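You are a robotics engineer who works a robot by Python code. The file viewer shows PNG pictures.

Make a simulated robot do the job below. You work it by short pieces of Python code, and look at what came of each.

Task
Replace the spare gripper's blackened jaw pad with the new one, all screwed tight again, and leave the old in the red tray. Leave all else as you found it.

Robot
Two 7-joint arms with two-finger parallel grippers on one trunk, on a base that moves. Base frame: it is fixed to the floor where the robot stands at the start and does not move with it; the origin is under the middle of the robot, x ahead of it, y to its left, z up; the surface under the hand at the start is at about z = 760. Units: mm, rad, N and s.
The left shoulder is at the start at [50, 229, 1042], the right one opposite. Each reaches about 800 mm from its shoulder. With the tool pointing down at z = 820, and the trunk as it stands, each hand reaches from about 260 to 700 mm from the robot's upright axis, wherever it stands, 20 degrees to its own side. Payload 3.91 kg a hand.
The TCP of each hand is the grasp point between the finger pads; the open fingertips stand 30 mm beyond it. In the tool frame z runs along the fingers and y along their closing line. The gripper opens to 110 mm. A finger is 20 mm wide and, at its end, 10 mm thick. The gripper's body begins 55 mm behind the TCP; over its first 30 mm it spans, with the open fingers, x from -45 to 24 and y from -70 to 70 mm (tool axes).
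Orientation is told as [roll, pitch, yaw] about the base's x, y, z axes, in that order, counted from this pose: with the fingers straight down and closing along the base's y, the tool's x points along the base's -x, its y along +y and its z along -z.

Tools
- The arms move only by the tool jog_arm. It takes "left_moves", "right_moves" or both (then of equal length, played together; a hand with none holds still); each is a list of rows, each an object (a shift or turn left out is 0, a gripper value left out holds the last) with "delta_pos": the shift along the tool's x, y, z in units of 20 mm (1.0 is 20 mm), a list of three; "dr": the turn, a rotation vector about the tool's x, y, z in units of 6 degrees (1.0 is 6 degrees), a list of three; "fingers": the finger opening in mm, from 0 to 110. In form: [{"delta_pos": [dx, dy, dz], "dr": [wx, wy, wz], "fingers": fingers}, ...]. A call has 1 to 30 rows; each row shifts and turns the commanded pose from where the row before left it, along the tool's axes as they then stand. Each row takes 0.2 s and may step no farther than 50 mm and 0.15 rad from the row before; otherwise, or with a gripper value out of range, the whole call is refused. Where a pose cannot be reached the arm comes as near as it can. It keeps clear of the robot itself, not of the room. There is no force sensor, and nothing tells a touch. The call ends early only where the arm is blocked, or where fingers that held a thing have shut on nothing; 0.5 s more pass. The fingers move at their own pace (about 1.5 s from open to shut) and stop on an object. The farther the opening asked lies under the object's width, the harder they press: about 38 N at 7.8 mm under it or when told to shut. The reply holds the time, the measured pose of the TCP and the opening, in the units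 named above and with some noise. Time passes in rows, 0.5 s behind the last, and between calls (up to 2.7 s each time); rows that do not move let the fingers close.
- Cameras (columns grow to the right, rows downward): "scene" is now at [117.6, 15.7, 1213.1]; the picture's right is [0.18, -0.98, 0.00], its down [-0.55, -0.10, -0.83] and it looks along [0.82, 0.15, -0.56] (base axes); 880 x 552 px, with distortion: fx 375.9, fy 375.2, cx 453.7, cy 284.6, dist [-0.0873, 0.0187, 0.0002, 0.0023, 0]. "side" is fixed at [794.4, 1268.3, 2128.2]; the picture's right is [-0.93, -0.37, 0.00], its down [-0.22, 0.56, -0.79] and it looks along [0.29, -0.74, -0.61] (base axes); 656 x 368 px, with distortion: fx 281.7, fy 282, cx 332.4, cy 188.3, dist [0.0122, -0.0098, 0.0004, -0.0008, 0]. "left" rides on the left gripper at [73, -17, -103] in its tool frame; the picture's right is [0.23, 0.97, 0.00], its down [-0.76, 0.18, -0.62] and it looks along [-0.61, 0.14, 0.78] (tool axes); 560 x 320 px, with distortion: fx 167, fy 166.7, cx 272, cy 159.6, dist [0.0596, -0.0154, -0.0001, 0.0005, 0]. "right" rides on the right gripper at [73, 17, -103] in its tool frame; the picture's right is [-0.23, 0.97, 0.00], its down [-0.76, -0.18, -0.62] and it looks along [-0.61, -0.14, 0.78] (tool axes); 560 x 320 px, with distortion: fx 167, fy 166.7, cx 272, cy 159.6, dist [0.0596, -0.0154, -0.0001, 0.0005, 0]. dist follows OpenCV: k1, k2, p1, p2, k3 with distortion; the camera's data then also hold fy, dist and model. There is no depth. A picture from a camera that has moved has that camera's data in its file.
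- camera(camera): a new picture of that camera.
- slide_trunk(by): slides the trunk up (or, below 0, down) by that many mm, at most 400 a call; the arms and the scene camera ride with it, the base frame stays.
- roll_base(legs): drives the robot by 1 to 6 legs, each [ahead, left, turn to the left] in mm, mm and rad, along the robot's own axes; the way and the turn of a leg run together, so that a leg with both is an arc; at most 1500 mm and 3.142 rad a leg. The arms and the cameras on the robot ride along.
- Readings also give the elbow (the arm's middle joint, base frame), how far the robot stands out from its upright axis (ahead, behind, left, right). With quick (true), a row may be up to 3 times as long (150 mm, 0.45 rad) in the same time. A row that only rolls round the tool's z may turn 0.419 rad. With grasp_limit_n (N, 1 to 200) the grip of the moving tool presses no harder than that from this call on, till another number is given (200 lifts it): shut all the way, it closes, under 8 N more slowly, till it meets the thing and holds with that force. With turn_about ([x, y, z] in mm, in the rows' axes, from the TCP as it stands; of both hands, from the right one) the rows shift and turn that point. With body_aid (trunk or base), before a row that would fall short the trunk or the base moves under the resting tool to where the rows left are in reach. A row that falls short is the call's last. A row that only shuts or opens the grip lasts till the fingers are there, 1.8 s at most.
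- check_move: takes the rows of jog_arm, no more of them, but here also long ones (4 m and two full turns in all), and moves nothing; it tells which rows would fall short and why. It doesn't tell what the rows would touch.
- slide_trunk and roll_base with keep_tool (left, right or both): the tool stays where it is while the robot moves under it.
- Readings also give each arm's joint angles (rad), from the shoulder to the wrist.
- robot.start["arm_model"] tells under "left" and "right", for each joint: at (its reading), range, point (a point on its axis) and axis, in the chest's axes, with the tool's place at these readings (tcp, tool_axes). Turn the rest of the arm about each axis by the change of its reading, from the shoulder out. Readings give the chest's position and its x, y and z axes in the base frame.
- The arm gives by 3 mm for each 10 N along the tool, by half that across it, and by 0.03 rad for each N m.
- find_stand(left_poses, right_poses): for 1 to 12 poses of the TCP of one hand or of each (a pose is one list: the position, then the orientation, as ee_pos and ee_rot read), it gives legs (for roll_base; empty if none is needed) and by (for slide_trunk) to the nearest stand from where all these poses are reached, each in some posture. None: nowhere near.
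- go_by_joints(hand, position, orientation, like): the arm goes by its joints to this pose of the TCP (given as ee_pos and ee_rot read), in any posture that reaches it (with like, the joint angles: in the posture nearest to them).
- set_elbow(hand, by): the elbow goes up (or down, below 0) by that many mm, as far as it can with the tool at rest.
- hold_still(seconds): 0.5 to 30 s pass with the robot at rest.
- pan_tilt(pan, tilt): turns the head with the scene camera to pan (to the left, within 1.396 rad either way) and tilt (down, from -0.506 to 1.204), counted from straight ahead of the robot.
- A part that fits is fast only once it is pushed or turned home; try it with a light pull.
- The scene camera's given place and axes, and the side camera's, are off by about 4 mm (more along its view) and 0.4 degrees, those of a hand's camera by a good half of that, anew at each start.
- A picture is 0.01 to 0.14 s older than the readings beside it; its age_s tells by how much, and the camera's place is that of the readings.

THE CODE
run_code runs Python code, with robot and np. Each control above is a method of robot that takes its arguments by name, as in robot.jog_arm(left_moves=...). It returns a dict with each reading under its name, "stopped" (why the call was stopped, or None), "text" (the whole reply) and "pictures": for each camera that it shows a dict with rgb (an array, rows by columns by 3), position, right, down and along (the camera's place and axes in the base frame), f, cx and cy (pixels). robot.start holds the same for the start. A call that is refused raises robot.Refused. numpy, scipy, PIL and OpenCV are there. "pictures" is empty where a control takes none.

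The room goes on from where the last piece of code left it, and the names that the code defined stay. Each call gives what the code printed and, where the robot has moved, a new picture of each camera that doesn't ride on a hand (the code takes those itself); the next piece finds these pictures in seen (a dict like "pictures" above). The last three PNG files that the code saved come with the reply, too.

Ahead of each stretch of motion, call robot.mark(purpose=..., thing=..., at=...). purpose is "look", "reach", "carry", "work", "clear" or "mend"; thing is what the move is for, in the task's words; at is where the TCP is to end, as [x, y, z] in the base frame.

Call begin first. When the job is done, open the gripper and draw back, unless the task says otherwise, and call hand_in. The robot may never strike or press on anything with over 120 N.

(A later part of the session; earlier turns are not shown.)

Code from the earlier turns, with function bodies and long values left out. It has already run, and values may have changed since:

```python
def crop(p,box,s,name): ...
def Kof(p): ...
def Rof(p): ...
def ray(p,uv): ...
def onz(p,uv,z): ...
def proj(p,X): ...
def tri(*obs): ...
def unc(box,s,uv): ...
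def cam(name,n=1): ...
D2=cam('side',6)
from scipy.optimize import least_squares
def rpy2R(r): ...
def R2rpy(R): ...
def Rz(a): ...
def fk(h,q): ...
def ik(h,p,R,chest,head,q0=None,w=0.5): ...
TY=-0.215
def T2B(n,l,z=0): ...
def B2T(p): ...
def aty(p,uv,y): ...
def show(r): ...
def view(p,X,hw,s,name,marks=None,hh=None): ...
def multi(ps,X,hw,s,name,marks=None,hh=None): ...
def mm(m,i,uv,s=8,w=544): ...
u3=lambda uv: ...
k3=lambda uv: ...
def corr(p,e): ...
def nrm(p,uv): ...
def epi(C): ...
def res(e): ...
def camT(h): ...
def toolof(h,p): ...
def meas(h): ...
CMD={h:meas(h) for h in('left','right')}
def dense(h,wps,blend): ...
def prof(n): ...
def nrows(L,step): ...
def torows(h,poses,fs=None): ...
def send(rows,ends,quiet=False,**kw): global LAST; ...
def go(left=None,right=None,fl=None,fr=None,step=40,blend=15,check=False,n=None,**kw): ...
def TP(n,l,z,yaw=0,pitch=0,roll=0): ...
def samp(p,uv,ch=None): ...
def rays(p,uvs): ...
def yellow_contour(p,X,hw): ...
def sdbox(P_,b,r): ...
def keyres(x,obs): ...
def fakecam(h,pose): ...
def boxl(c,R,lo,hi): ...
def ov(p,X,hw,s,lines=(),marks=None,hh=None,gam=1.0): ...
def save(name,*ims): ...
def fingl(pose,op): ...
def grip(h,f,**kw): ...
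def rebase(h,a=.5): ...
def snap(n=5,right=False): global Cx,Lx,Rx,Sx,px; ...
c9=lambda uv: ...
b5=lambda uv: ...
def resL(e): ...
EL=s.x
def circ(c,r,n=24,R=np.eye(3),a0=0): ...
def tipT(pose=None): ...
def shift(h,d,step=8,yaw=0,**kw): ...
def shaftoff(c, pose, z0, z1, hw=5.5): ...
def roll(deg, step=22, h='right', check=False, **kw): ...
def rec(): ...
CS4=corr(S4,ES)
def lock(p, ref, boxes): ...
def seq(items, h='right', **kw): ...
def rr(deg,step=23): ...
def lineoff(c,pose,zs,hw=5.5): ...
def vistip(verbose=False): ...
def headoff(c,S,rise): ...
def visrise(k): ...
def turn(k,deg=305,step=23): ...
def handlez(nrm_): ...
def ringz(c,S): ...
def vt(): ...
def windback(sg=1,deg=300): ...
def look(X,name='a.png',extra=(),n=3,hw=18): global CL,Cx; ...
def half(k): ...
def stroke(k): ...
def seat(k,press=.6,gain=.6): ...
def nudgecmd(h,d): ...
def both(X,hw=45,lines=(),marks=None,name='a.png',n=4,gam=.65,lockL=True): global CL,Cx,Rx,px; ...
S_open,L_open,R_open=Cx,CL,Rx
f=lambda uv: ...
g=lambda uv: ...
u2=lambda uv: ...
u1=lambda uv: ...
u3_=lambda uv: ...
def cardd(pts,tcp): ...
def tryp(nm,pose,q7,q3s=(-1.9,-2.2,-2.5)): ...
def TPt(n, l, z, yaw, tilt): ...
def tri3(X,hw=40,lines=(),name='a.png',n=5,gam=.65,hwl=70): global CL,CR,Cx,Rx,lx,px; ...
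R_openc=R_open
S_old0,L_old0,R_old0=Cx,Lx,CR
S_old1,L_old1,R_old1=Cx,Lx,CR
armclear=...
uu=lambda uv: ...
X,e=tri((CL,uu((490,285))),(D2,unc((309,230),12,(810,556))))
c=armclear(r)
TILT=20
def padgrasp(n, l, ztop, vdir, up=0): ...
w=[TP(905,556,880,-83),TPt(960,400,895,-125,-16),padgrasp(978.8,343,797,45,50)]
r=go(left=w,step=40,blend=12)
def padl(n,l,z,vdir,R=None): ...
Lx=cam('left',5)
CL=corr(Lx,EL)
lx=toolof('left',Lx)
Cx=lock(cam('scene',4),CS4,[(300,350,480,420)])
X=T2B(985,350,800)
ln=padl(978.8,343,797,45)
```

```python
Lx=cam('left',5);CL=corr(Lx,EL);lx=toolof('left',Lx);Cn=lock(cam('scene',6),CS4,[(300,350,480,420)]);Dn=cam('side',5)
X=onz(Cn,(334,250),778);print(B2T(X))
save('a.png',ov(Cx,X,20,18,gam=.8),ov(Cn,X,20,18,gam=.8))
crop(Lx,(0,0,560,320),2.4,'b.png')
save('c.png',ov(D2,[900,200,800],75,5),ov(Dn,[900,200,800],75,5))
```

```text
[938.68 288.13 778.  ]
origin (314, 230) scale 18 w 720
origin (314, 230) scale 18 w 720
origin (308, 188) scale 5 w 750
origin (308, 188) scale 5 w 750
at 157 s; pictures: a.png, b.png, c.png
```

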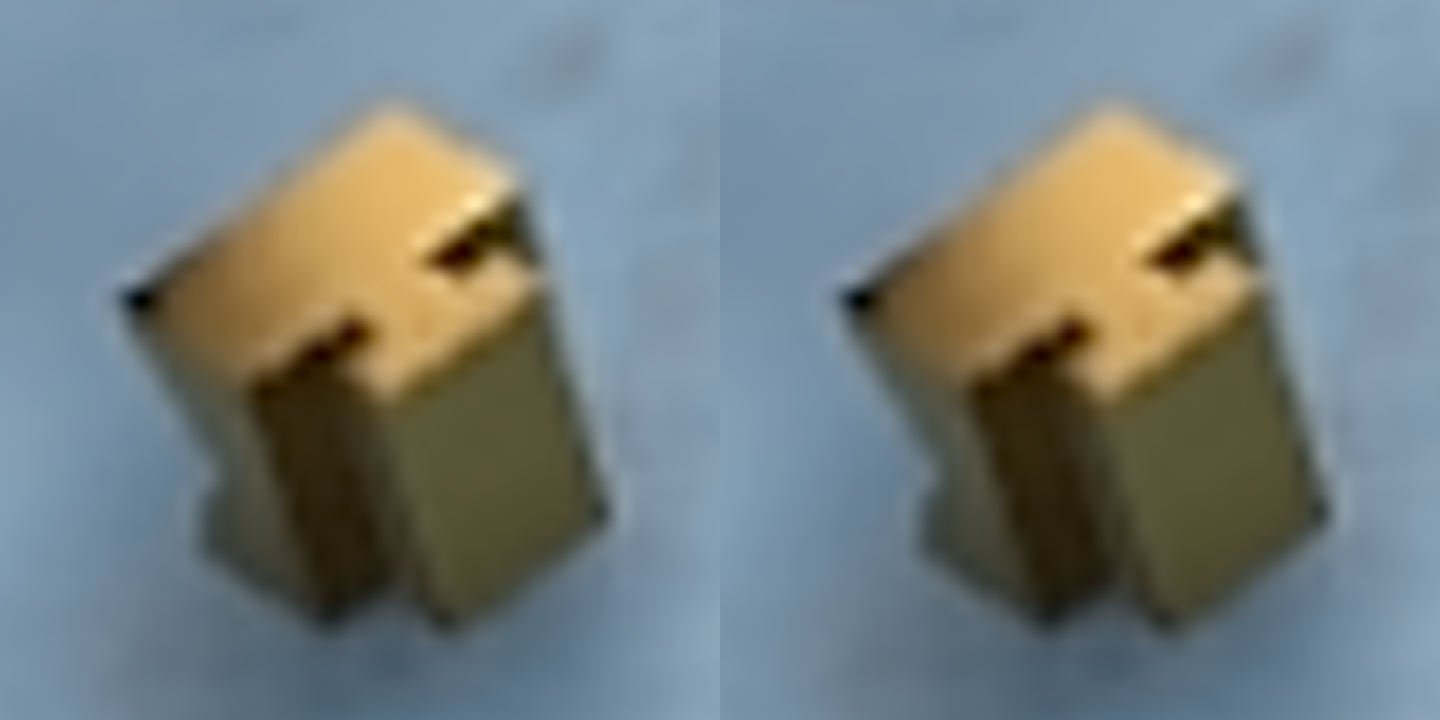

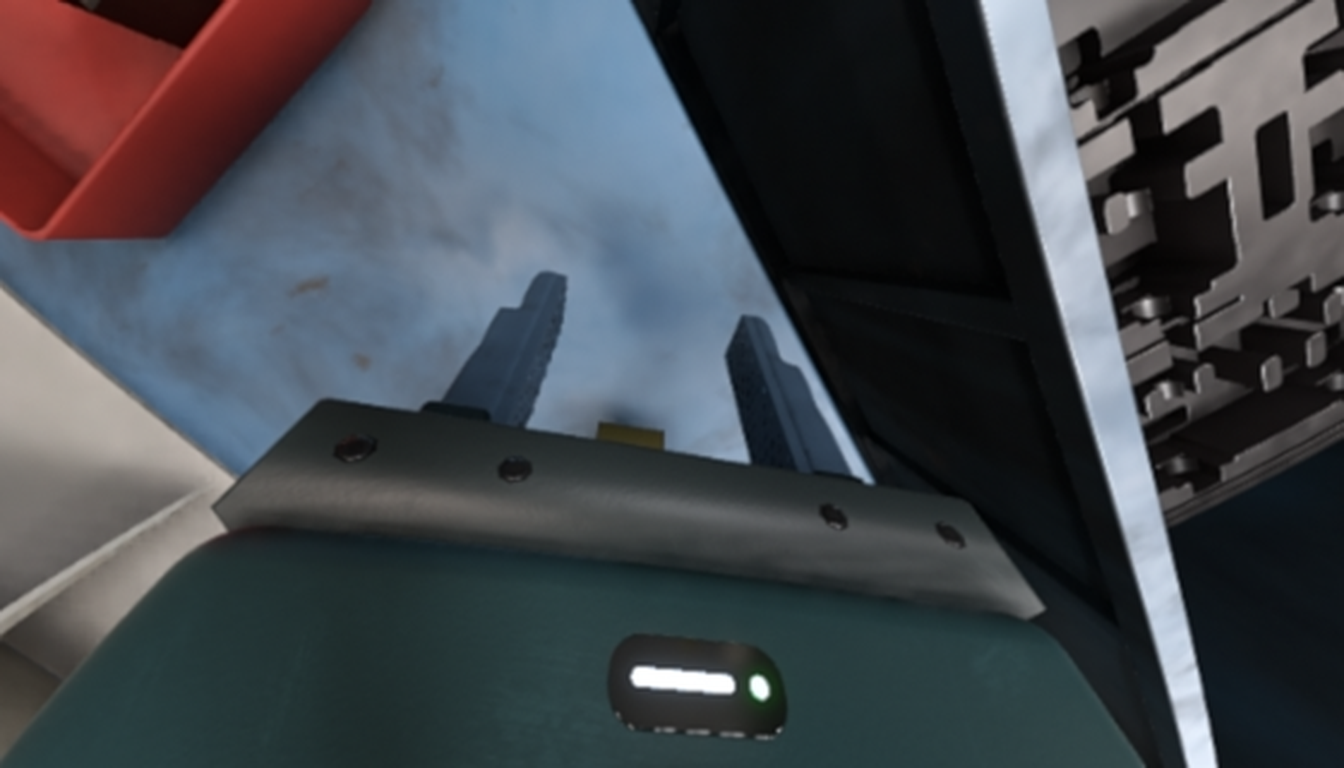

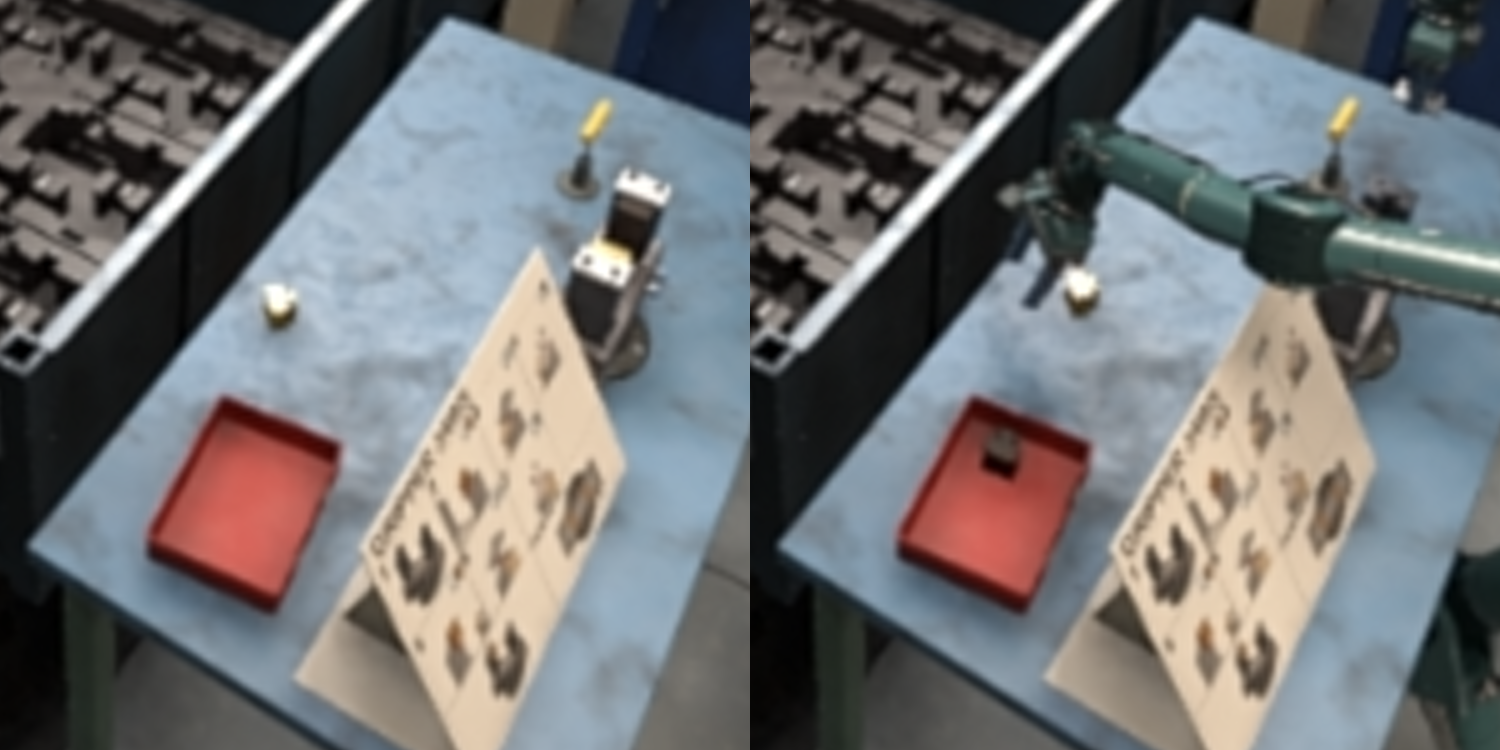

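```python
un=lambda uv:unc((314,230),18,uv);ul=lambda uv:unc((202,77),7,uv)
OB=[(Cn,(22,20,0),un((118,297))),(Cn,(22,-20,0),un((397,100))),(Cn,(0,-20,0),un((523,185))),(Cn,(0,20,0),un((245,397))),(Cn,(-12,11.5,0),un((385,408))),(Cn,(-12,-11.5,0),un((548,282))),(Cn,(-12,11.5,-40),un((450,637))),(Cn,(-12,-11.5,-40),un((610,518))),(Cn,(0,20,-40),un((325,633))),(Cn,(22,20,-40),un((197,543))),
    (CL,(22,20,-40),ul((334,692))),(CL,(22,-20,-40),ul((523,717)))]
def padres(x,OB): return np.concatenate([proj(c,T2B(*x[:3])+Rz(TY+np.radians(x[3]))@np.array(m,float))[0]-uv for c,m,uv in OB])
s=least_squares(padres,[935,285,797,45],args=(OB,));NPX=s.x;print(NPX,s.fun)
def padgrasp(n,l,ztop,vdir,up=0):
    v=np.array([np.cos(np.radians(vdir)),np.sin(np.radians(vdir))])
    return TP(n+12.8*v[0],l+12.8*v[1],ztop+14.5+up,vdir-180)
tryp('pick',padgrasp(*NPX),-2)
robot.mark(purpose='reach',thing='new jaw pad',at=[float(x) for x in padgrasp(*NPX)[0]])
w=[padgrasp(*NPX,32)]
go(left=w,step=35,check=True)
r=go(left=w,step=35);print(armclear(r))
Lx=cam('left',5);CL=corr(Lx,EL);lx=toolof('left',Lx);Cx=lock(cam('scene',4),CS4,[(300,350,480,420)])
X=T2B(*NPX[:3]);ln=padl(*NPX)
save('a.png',ov(CL,X,62,7,ln,gam=.7),ov(Cx,X+[0,0,15],32,10,ln+fingl(CMD['left'],62),gam=.7))
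```

```text
[932.59 281.11 796.18  44.83] [ 0.05 -0.22  0.38  0.13  0.4  -0.02 -0.03 -0.94 -0.47 -1.25 -0.39 -0.57  0.45  0.41  0.28  0.73  0.34  0.31  0.66  0.46 -0.63 -0.8  -0.6   0.07]
pick [ 1.43  0.69 -1.9   0.87  1.77 -1.18 -1.84] err 0.0 [ 689.  411. 1110.] [(87, 1.0), (71, 0.17), (237, 0.0)]
pick [ 1.55  0.64 -2.2   0.87  2.01 -1.08 -1.88] err 0.0 [ 695.  399. 1134.] [(110, 1.0), (90, 0.21), (237, 0.0)]
pick [ 1.64  0.56 -2.5   0.87  2.29 -0.99 -1.95] err 0.0 [ 699.  379. 1155.] [(130, 1.0), (106, 0.25), (237, 0.0)]
5 every row is in reach
left T [941.04 290.89 842.09] err [-0.62  0.75 -0.59] rerr(mrad) [ 2.13 -1.93  2.02] yaw -135.1 open 62.5 q [1.543, 0.712, -2.002, 0.935, 1.829, -1.201, -1.815] elbow [ 690.  418. 1138.] chest z 1150.7 t 158.2
[(112, 1.0), (95, 0.21), (235, 0.04)]
origin (206, 75) scale 7 w 868
origin (301, 207) scale 10 w 640
at 158 s; pictures: scene, side, a.png
```

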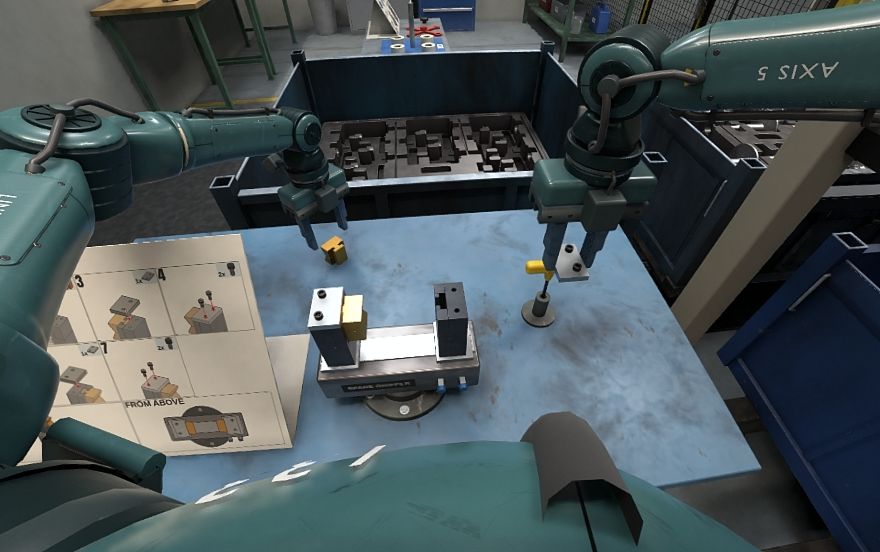

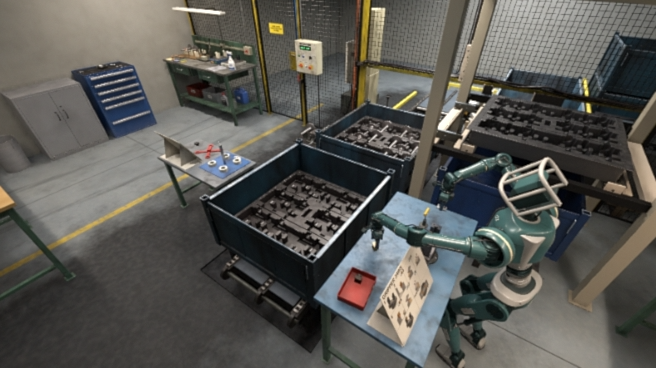

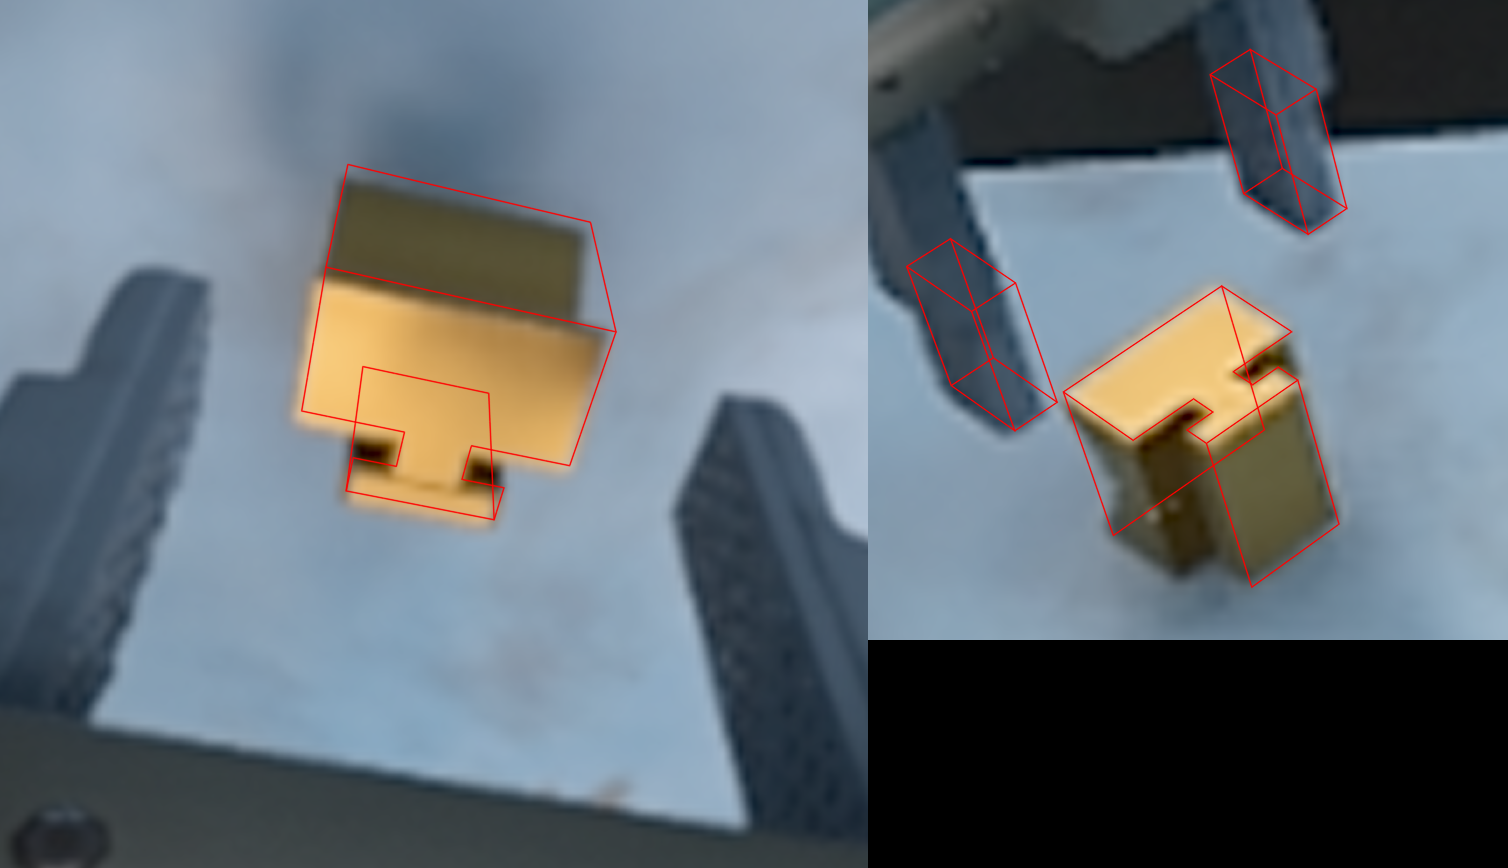

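```python
def toolcam(p,h='left',E=EL):
    # camera data in a frame of the tool with z up (x = tool x, y = -tool y)
    q=corr(fakecam(h,(np.zeros(3),np.diag([1.,-1,-1]))),E);q['rgb']=p['rgb'];q['rgbf']=p['rgbf'];return q
def fitin(p,obs,zp=None,w=1):
    c=toolcam(p)
    f=lambda x:np.concatenate([proj(c,x[:3]+Rz(np.radians(x[3]))@np.array(m,float))[0]-uv for m,uv in obs]+([[w*(x[2]-zp)]] if zp else []))
    s=least_squares(f,[-12,0,-30,0]);return s.x,np.abs(s.fun).max()
ua=lambda uv:unc((206,75),7,uv);ub=lambda uv:unc((195,62),6,uv)
o_new=[((22,20,0),ua((312,277))),((22,-20,0),ua((603,338))),((0,20,0),ua((294,422))),((0,-20,0),ua((567,472))),((-12,11.5,0),ua((345,503))),((-12,-11.5,0),ua((495,532))),((22,20,-39),ua((342,180))),((22,-20,-39),ua((583,235)))]
o_old=[((22,-20,0),ub((612,455))),((0,20,0),ub((301,532))),((-12,11.5,0),ub((343,603))),((-12,-11.5,0),ub((494,630))),((22,20,-39),ub((347,287))),((22,-20,-39),ub((586,343)))]
print(fitin(Lx,o_new),fitin(L_old1,o_old))
xn,_=fitin(Lx,o_new,-46,2);xo,_=fitin(L_old1,o_old,-14.7,2);print(xn,xo)
d=xn-xo;p,R=CMD['left'];tgt=p+R@[d[0],-d[1],-d[2]];print(B2T(tgt),d)
r=go(left=[(tgt+[0,0,18],Rz(np.radians(d[3]))@R),(tgt,Rz(np.radians(d[3]))@R)],step=13,blend=3);print(armclear(r))
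Lx=cam('left',2);save('b.png',ov(toolcam(Lx),[0,0,-20],60,6),ov(toolcam(L_old1),[0,0,-20],60,6))
c=proj(toolcam(Lx),[0,0,-14.7])[0].round().astype(int);col=Lx['rgbf'][c[1]-3:c[1]+3,c[0]-12:c[0]+12].mean((0,1));print(col)
if col[0]>col[2]+25 and not r['stopped']:
    r=grip('left',0);PICK=(CMD['left'],meas('left'))
    L_new0=cam('left',5);save('a.png',ov(toolcam(L_new0),[0,0,-20],50,8),ov(toolcam(L_old1),[0,0,-20],50,8))
```

```text
(array([-14.58,  -0.57, -45.23,   1.32]), np.float64(0.7106882524169151)) (array([-13.94,  -0.78, -17.56,   0.02]), np.float64(0.8386270140294982))
[-14.94  -0.64 -45.96   1.33] [-12.37  -0.45 -14.91   0.06]
[939.98 288.19 811.62] [ -2.57  -0.2  -31.06   1.27]
left T [940.36 289.58 810.4 ] err [ 0.38  1.39 -1.22] rerr(mrad) [ 0.44 -1.78 -3.38] yaw -134.1 open 62.5 q [1.471, 0.682, -1.984, 0.883, 1.826, -1.155, -1.813] elbow [ 691.  408. 1115.] chest z 1150.7 t 159.4
[(94, 1.0), (77, 0.21), (235, 0.0)]
origin (210, 80) scale 6 w 720
origin (210, 80) scale 6 w 720
[127.5   85.23  35.93]
left T [940.44 289.58 810.23] err [ 0.46  1.39 -1.39] rerr(mrad) [ 0.12 -1.69 -3.56] yaw -134.1 open 39.4 q [1.471, 0.682, -1.984, 0.881, 1.826, -1.155, -1.815] elbow [ 691.  408. 1115.] chest z 1150.7 t 160.5
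origin (220, 90) scale 8 w 800
origin (220, 90) scale 8 w 800
at 161 s; pictures: scene, side, b.png, a.png
```

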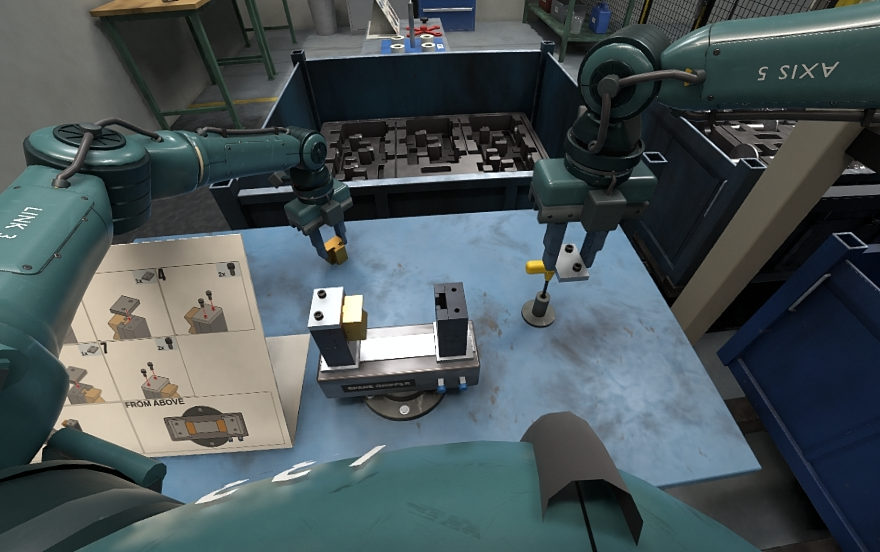

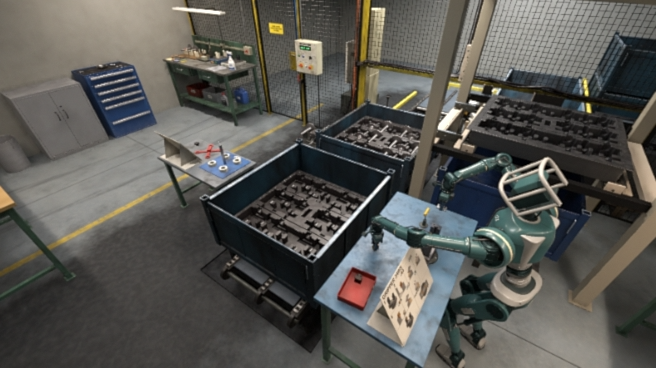

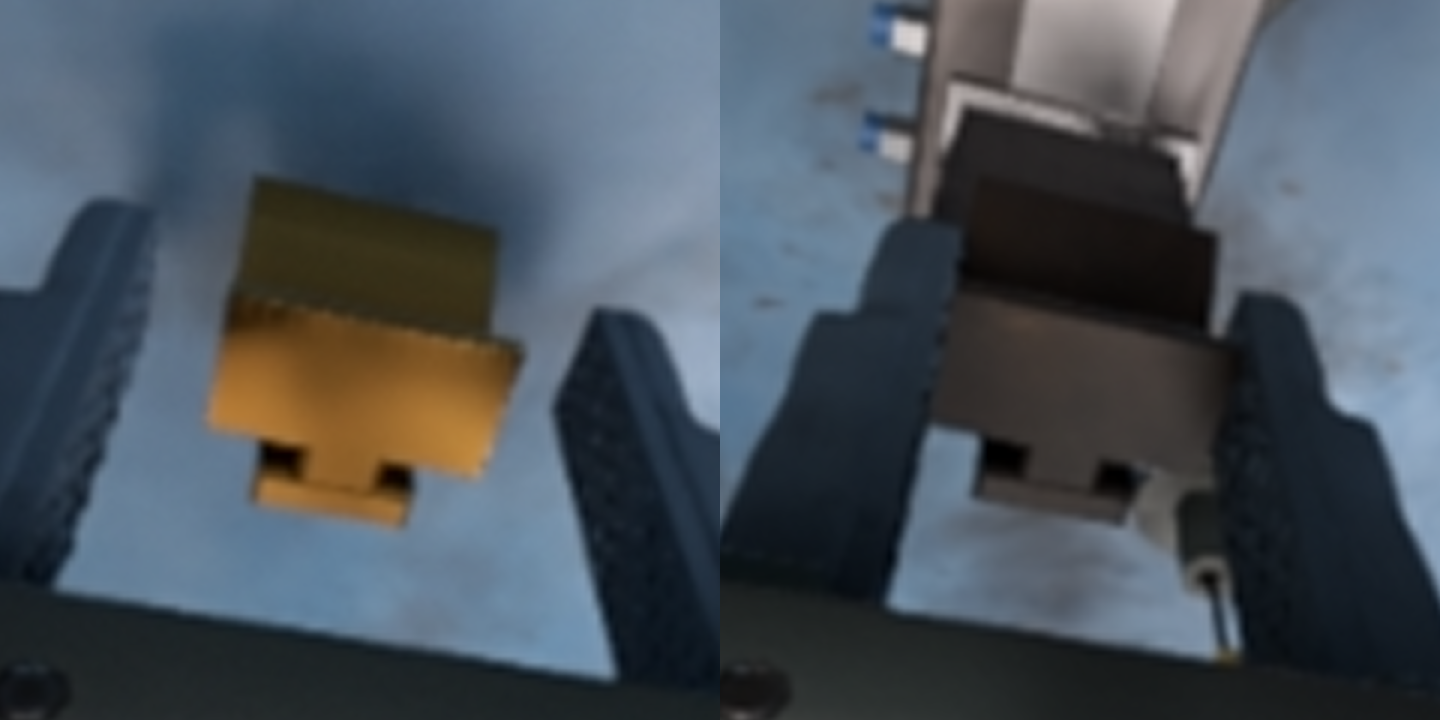

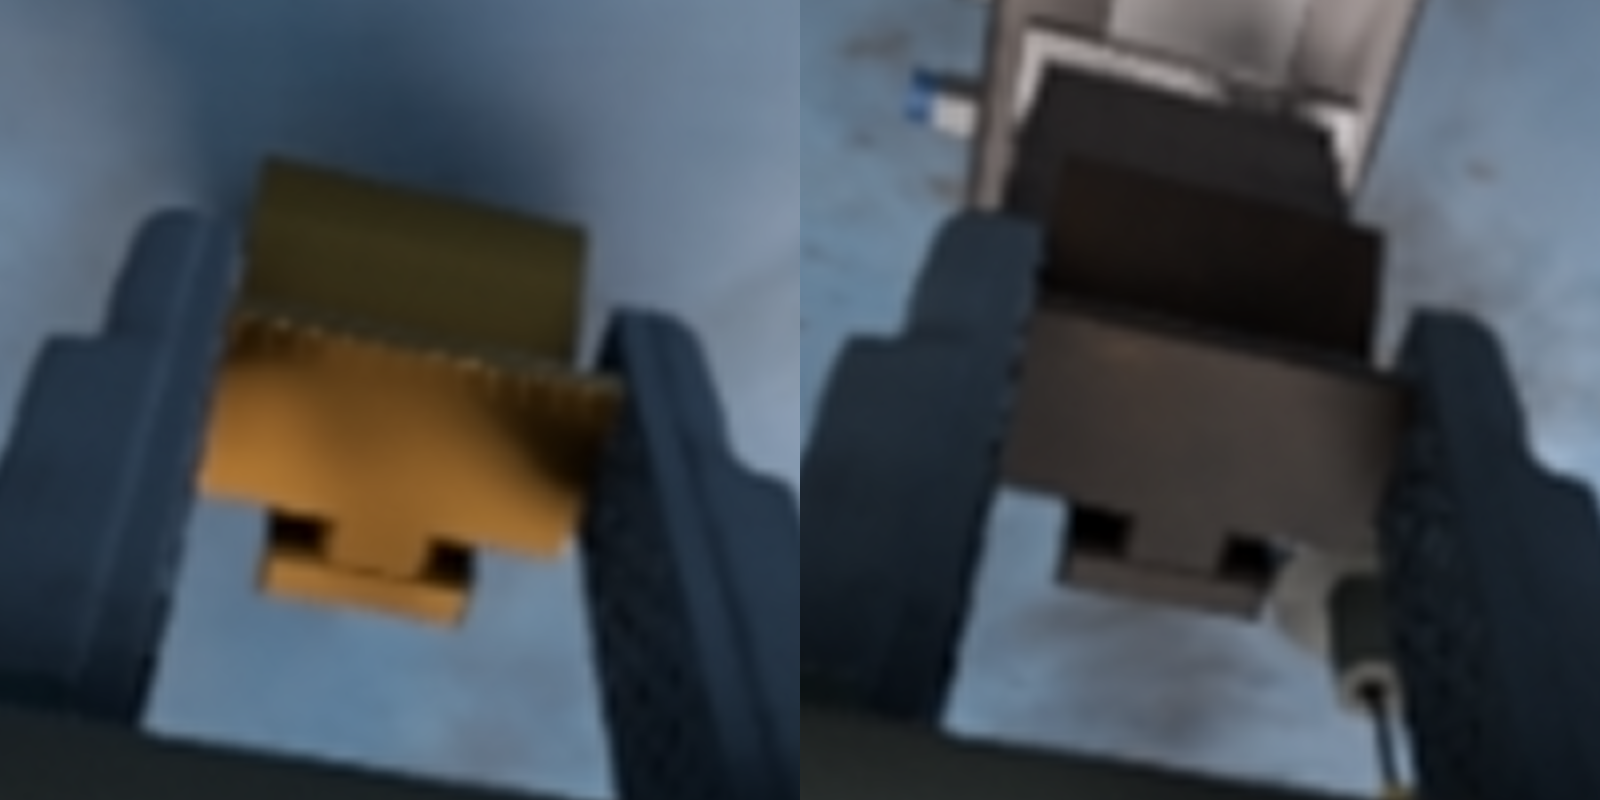

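```python
robot.mark(purpose='carry',thing='new jaw pad into the jaw slot',at=[float(x) for x in T2B(654.3,114,957)])
c=B2T(CMD['left'][0])
r=go(left=[TP(c[0],c[1],860,-134),TP(820,180,1022,-105),TP(662,114,1028,-90),TP(654.3,113.9,1004.8,-89.7)],step=42,blend=14)
tri3(T2B(653,105,955),name='c.png')
X=T2B(653,98,957)
save('a.png',ov(S_old1,X,28,14,gam=.55),ov(Cx,X,28,14,gam=.55))
save('b.png',ov(R_old1,X,28,14,gam=.55),ov(CR,X,28,14,gam=.55))
save('c.png',ov(toolcam(L_old1),[0,0,-40],75,5,gam=.7),ov(toolcam(Lx),[0,0,-40],75,5,gam=.7))
```

```text
left T [ 656.01  115.48 1006.47] err [1.71 1.58 1.67] rerr(mrad) [ 3.71  3.47 -4.11] yaw -89.9 open 39.4 q [2.046, 0.644, -1.951, 2.082, 1.871, -1.326, 0.12] elbow [ 670.  409. 1264.] chest z 1150.2 t 163.5
origin (392, 256) scale 9 w 720
origin (98, 131) scale 9 w 720
origin (195, 62) scale 6 w 840
origin (410, 266) scale 14 w 784
origin (410, 266) scale 14 w 784
origin (114, 143) scale 14 w 784
origin (114, 143) scale 14 w 784
origin (195, 54) scale 5 w 750
origin (195, 54) scale 5 w 750
at 164 s; pictures: scene, side, a.png, b.png, c.png
```

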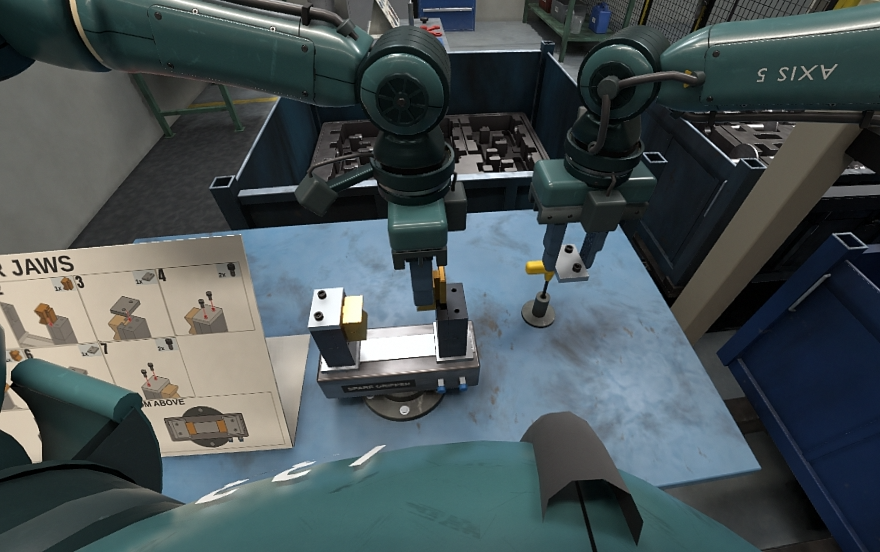

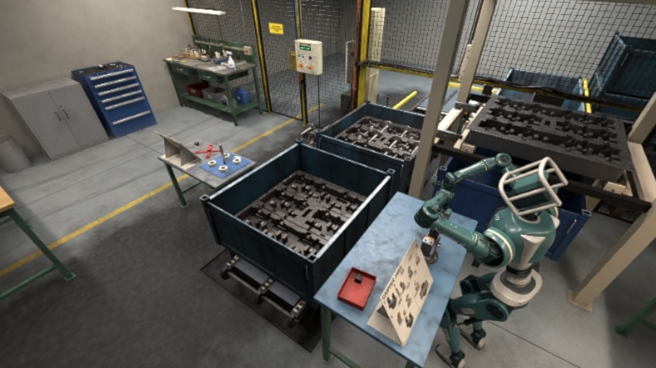

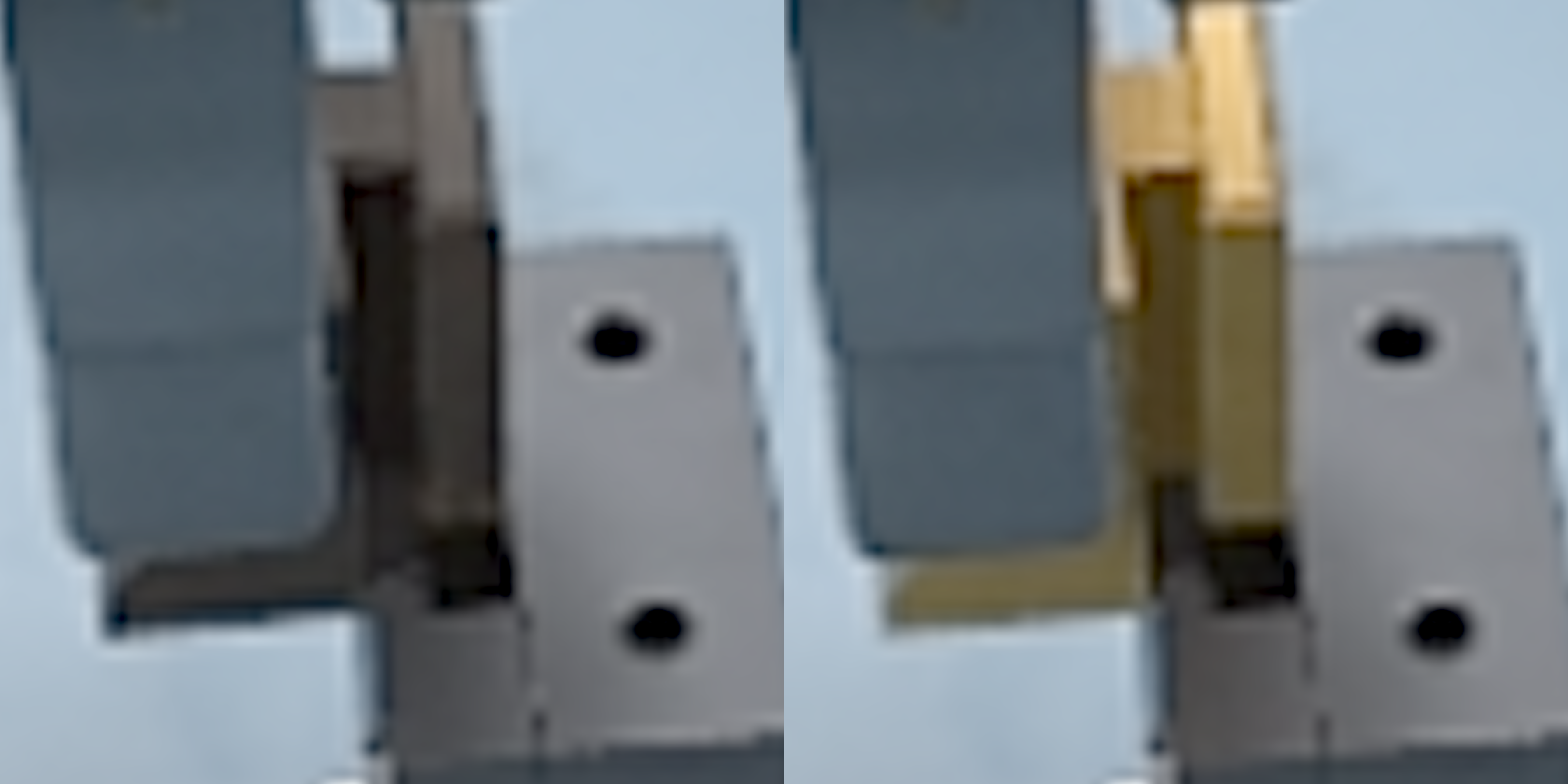

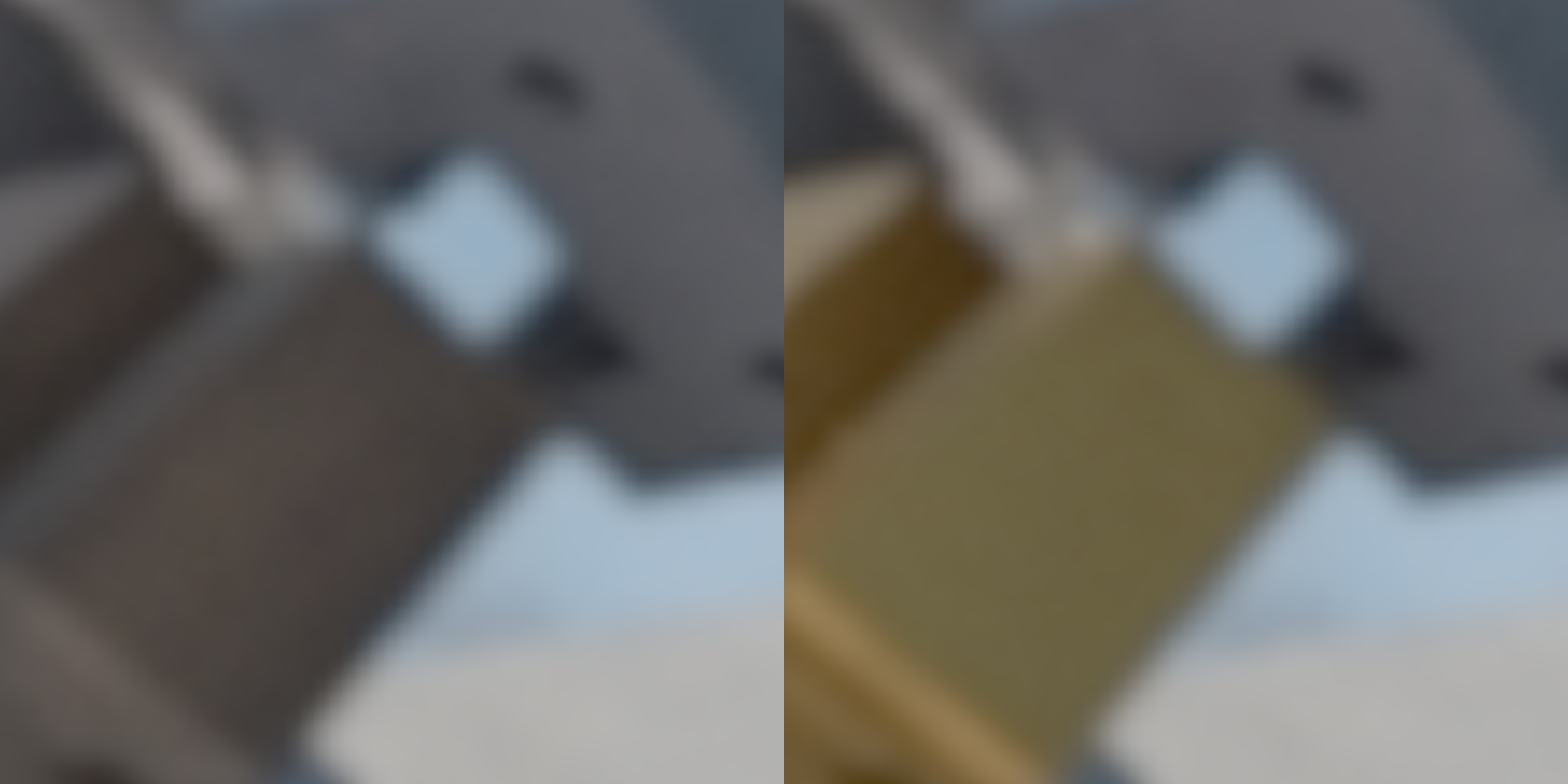

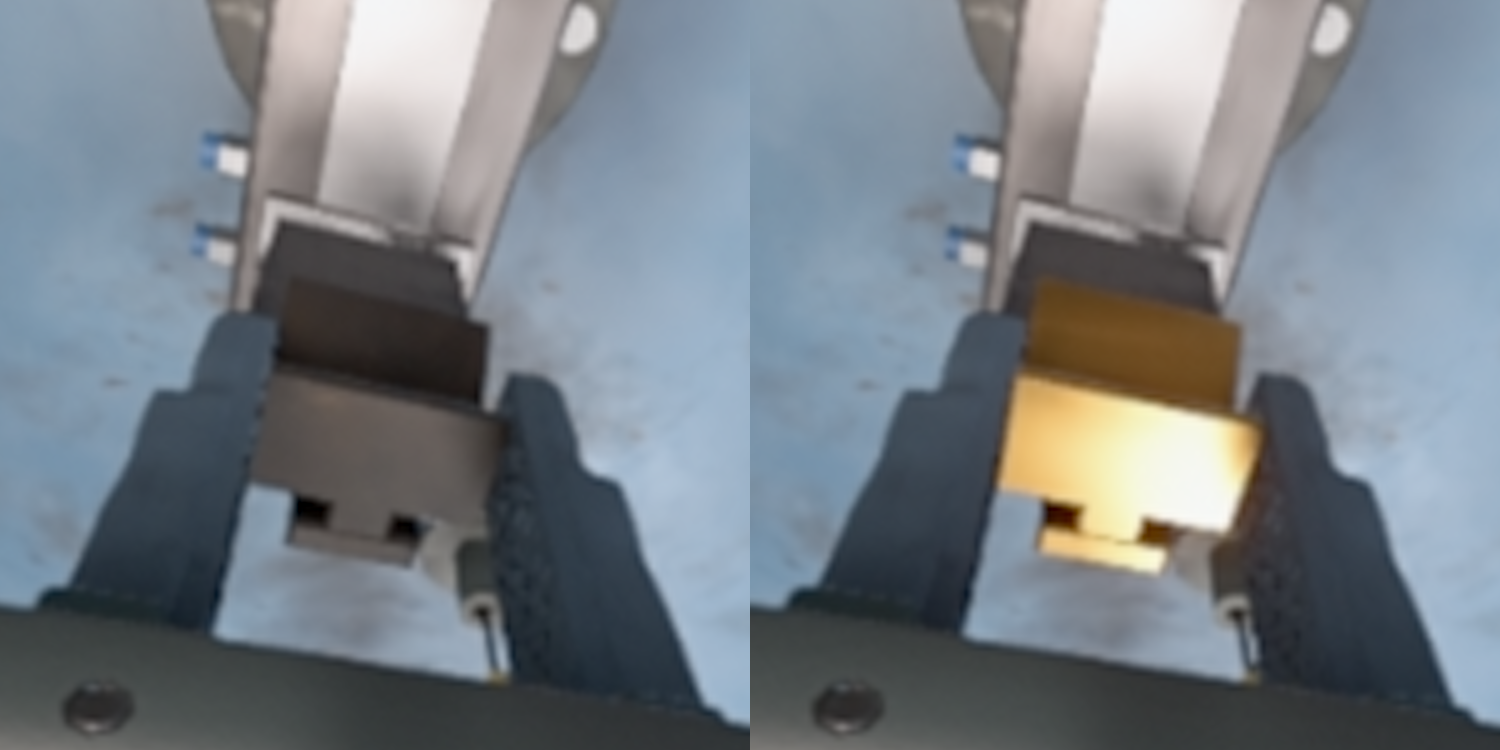

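```python
ur=lambda uv:unc((103,125),9,(uv[0]-720,uv[1]))
RO=[(T2B(669.7,77.3,943.1),ur((1168,213))),(T2B(637.8,77.3,943.1),ur((1324,399)))]
print([proj(R_old0,X)[0]-uv for X,uv in RO])
dd=np.mean([uv-proj(R_old0,X)[0] for X,uv in RO],0)
def sh(c): q=dict(c);q['cx']+=dd[0];q['cy']+=dd[1];return q
save('a.png',ov(sh(R_old0),X,28,14,padl(653.8,101.6,943.1,90.2)[:12],gam=.55),ov(sh(CR),X,28,14,padl(653.8,101.6,991.5,90.2),gam=.55))
save('b.png',ov(S_open,X,28,14,padl(653.8,101.6,943.1,90.2),gam=.55),ov(Cx,X,28,14,padl(653.8,101.6,991.5,90.2),gam=.55))
```

```text
[array([3.15, 0.47]), array([2.82, 0.12])]
origin (111, 142) scale 14 w 784
origin (111, 143) scale 14 w 784
origin (410, 266) scale 14 w 784
origin (410, 266) scale 14 w 784
at 164 s; pictures: a.png, b.png
```

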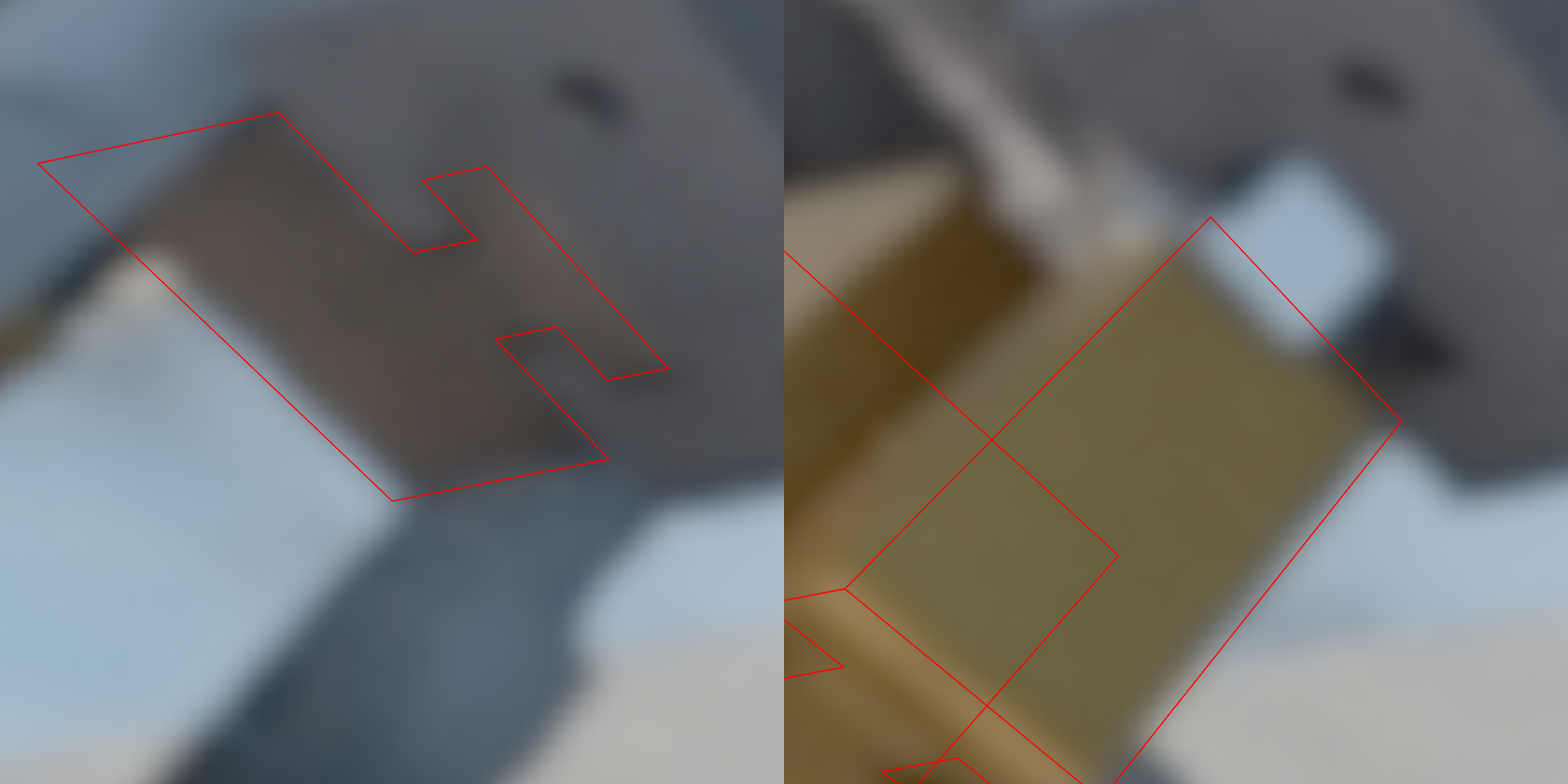

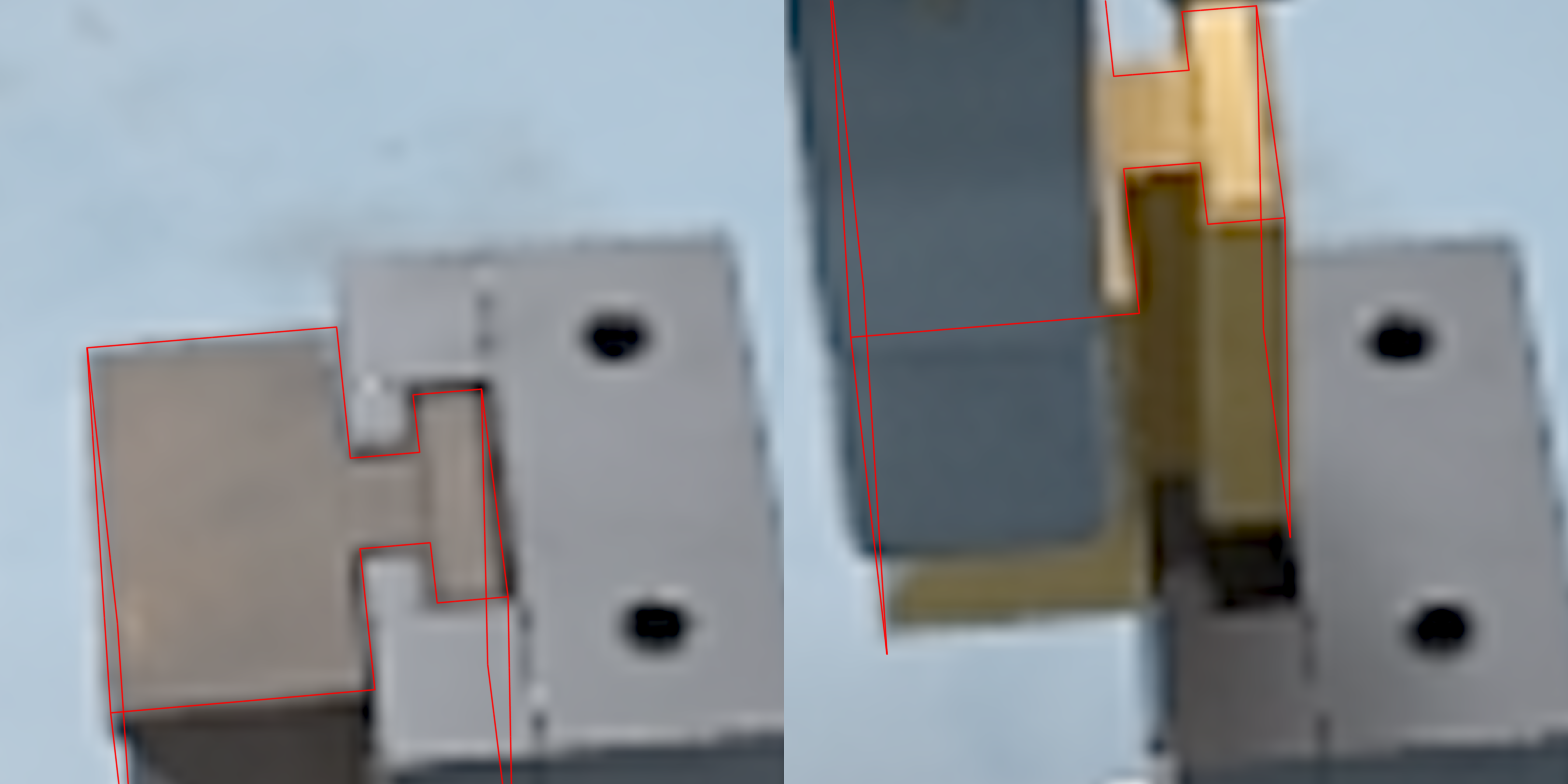

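```python
r=seq([((-.3,-.25,-3),0),((0,0,-4),0),((0,0,-3),0),((0,0,-2),0),((0,0,-2),0),((0,0,-2),0)],h='left')
tri3(T2B(653,100,955),hw=28,lines=padl(653.8,101.6,975.5,90.2))
```

```text
left T [655.29 114.58 988.94] err [1.29 0.93 0.14] rerr(mrad) [ 2.45 -1.03 -0.43] yaw -89.7 open 39.4 q [2.016, 0.639, -1.97, 2.094, 1.824, -1.297, 0.147] elbow [ 677.  404. 1257.] chest z 1150.2 t 165.2
origin (408, 268) scale 13 w 728
origin (114, 142) scale 13 w 728
origin (194, 74) scale 6 w 840
at 165 s; pictures: scene, side, a.png, b.png
```

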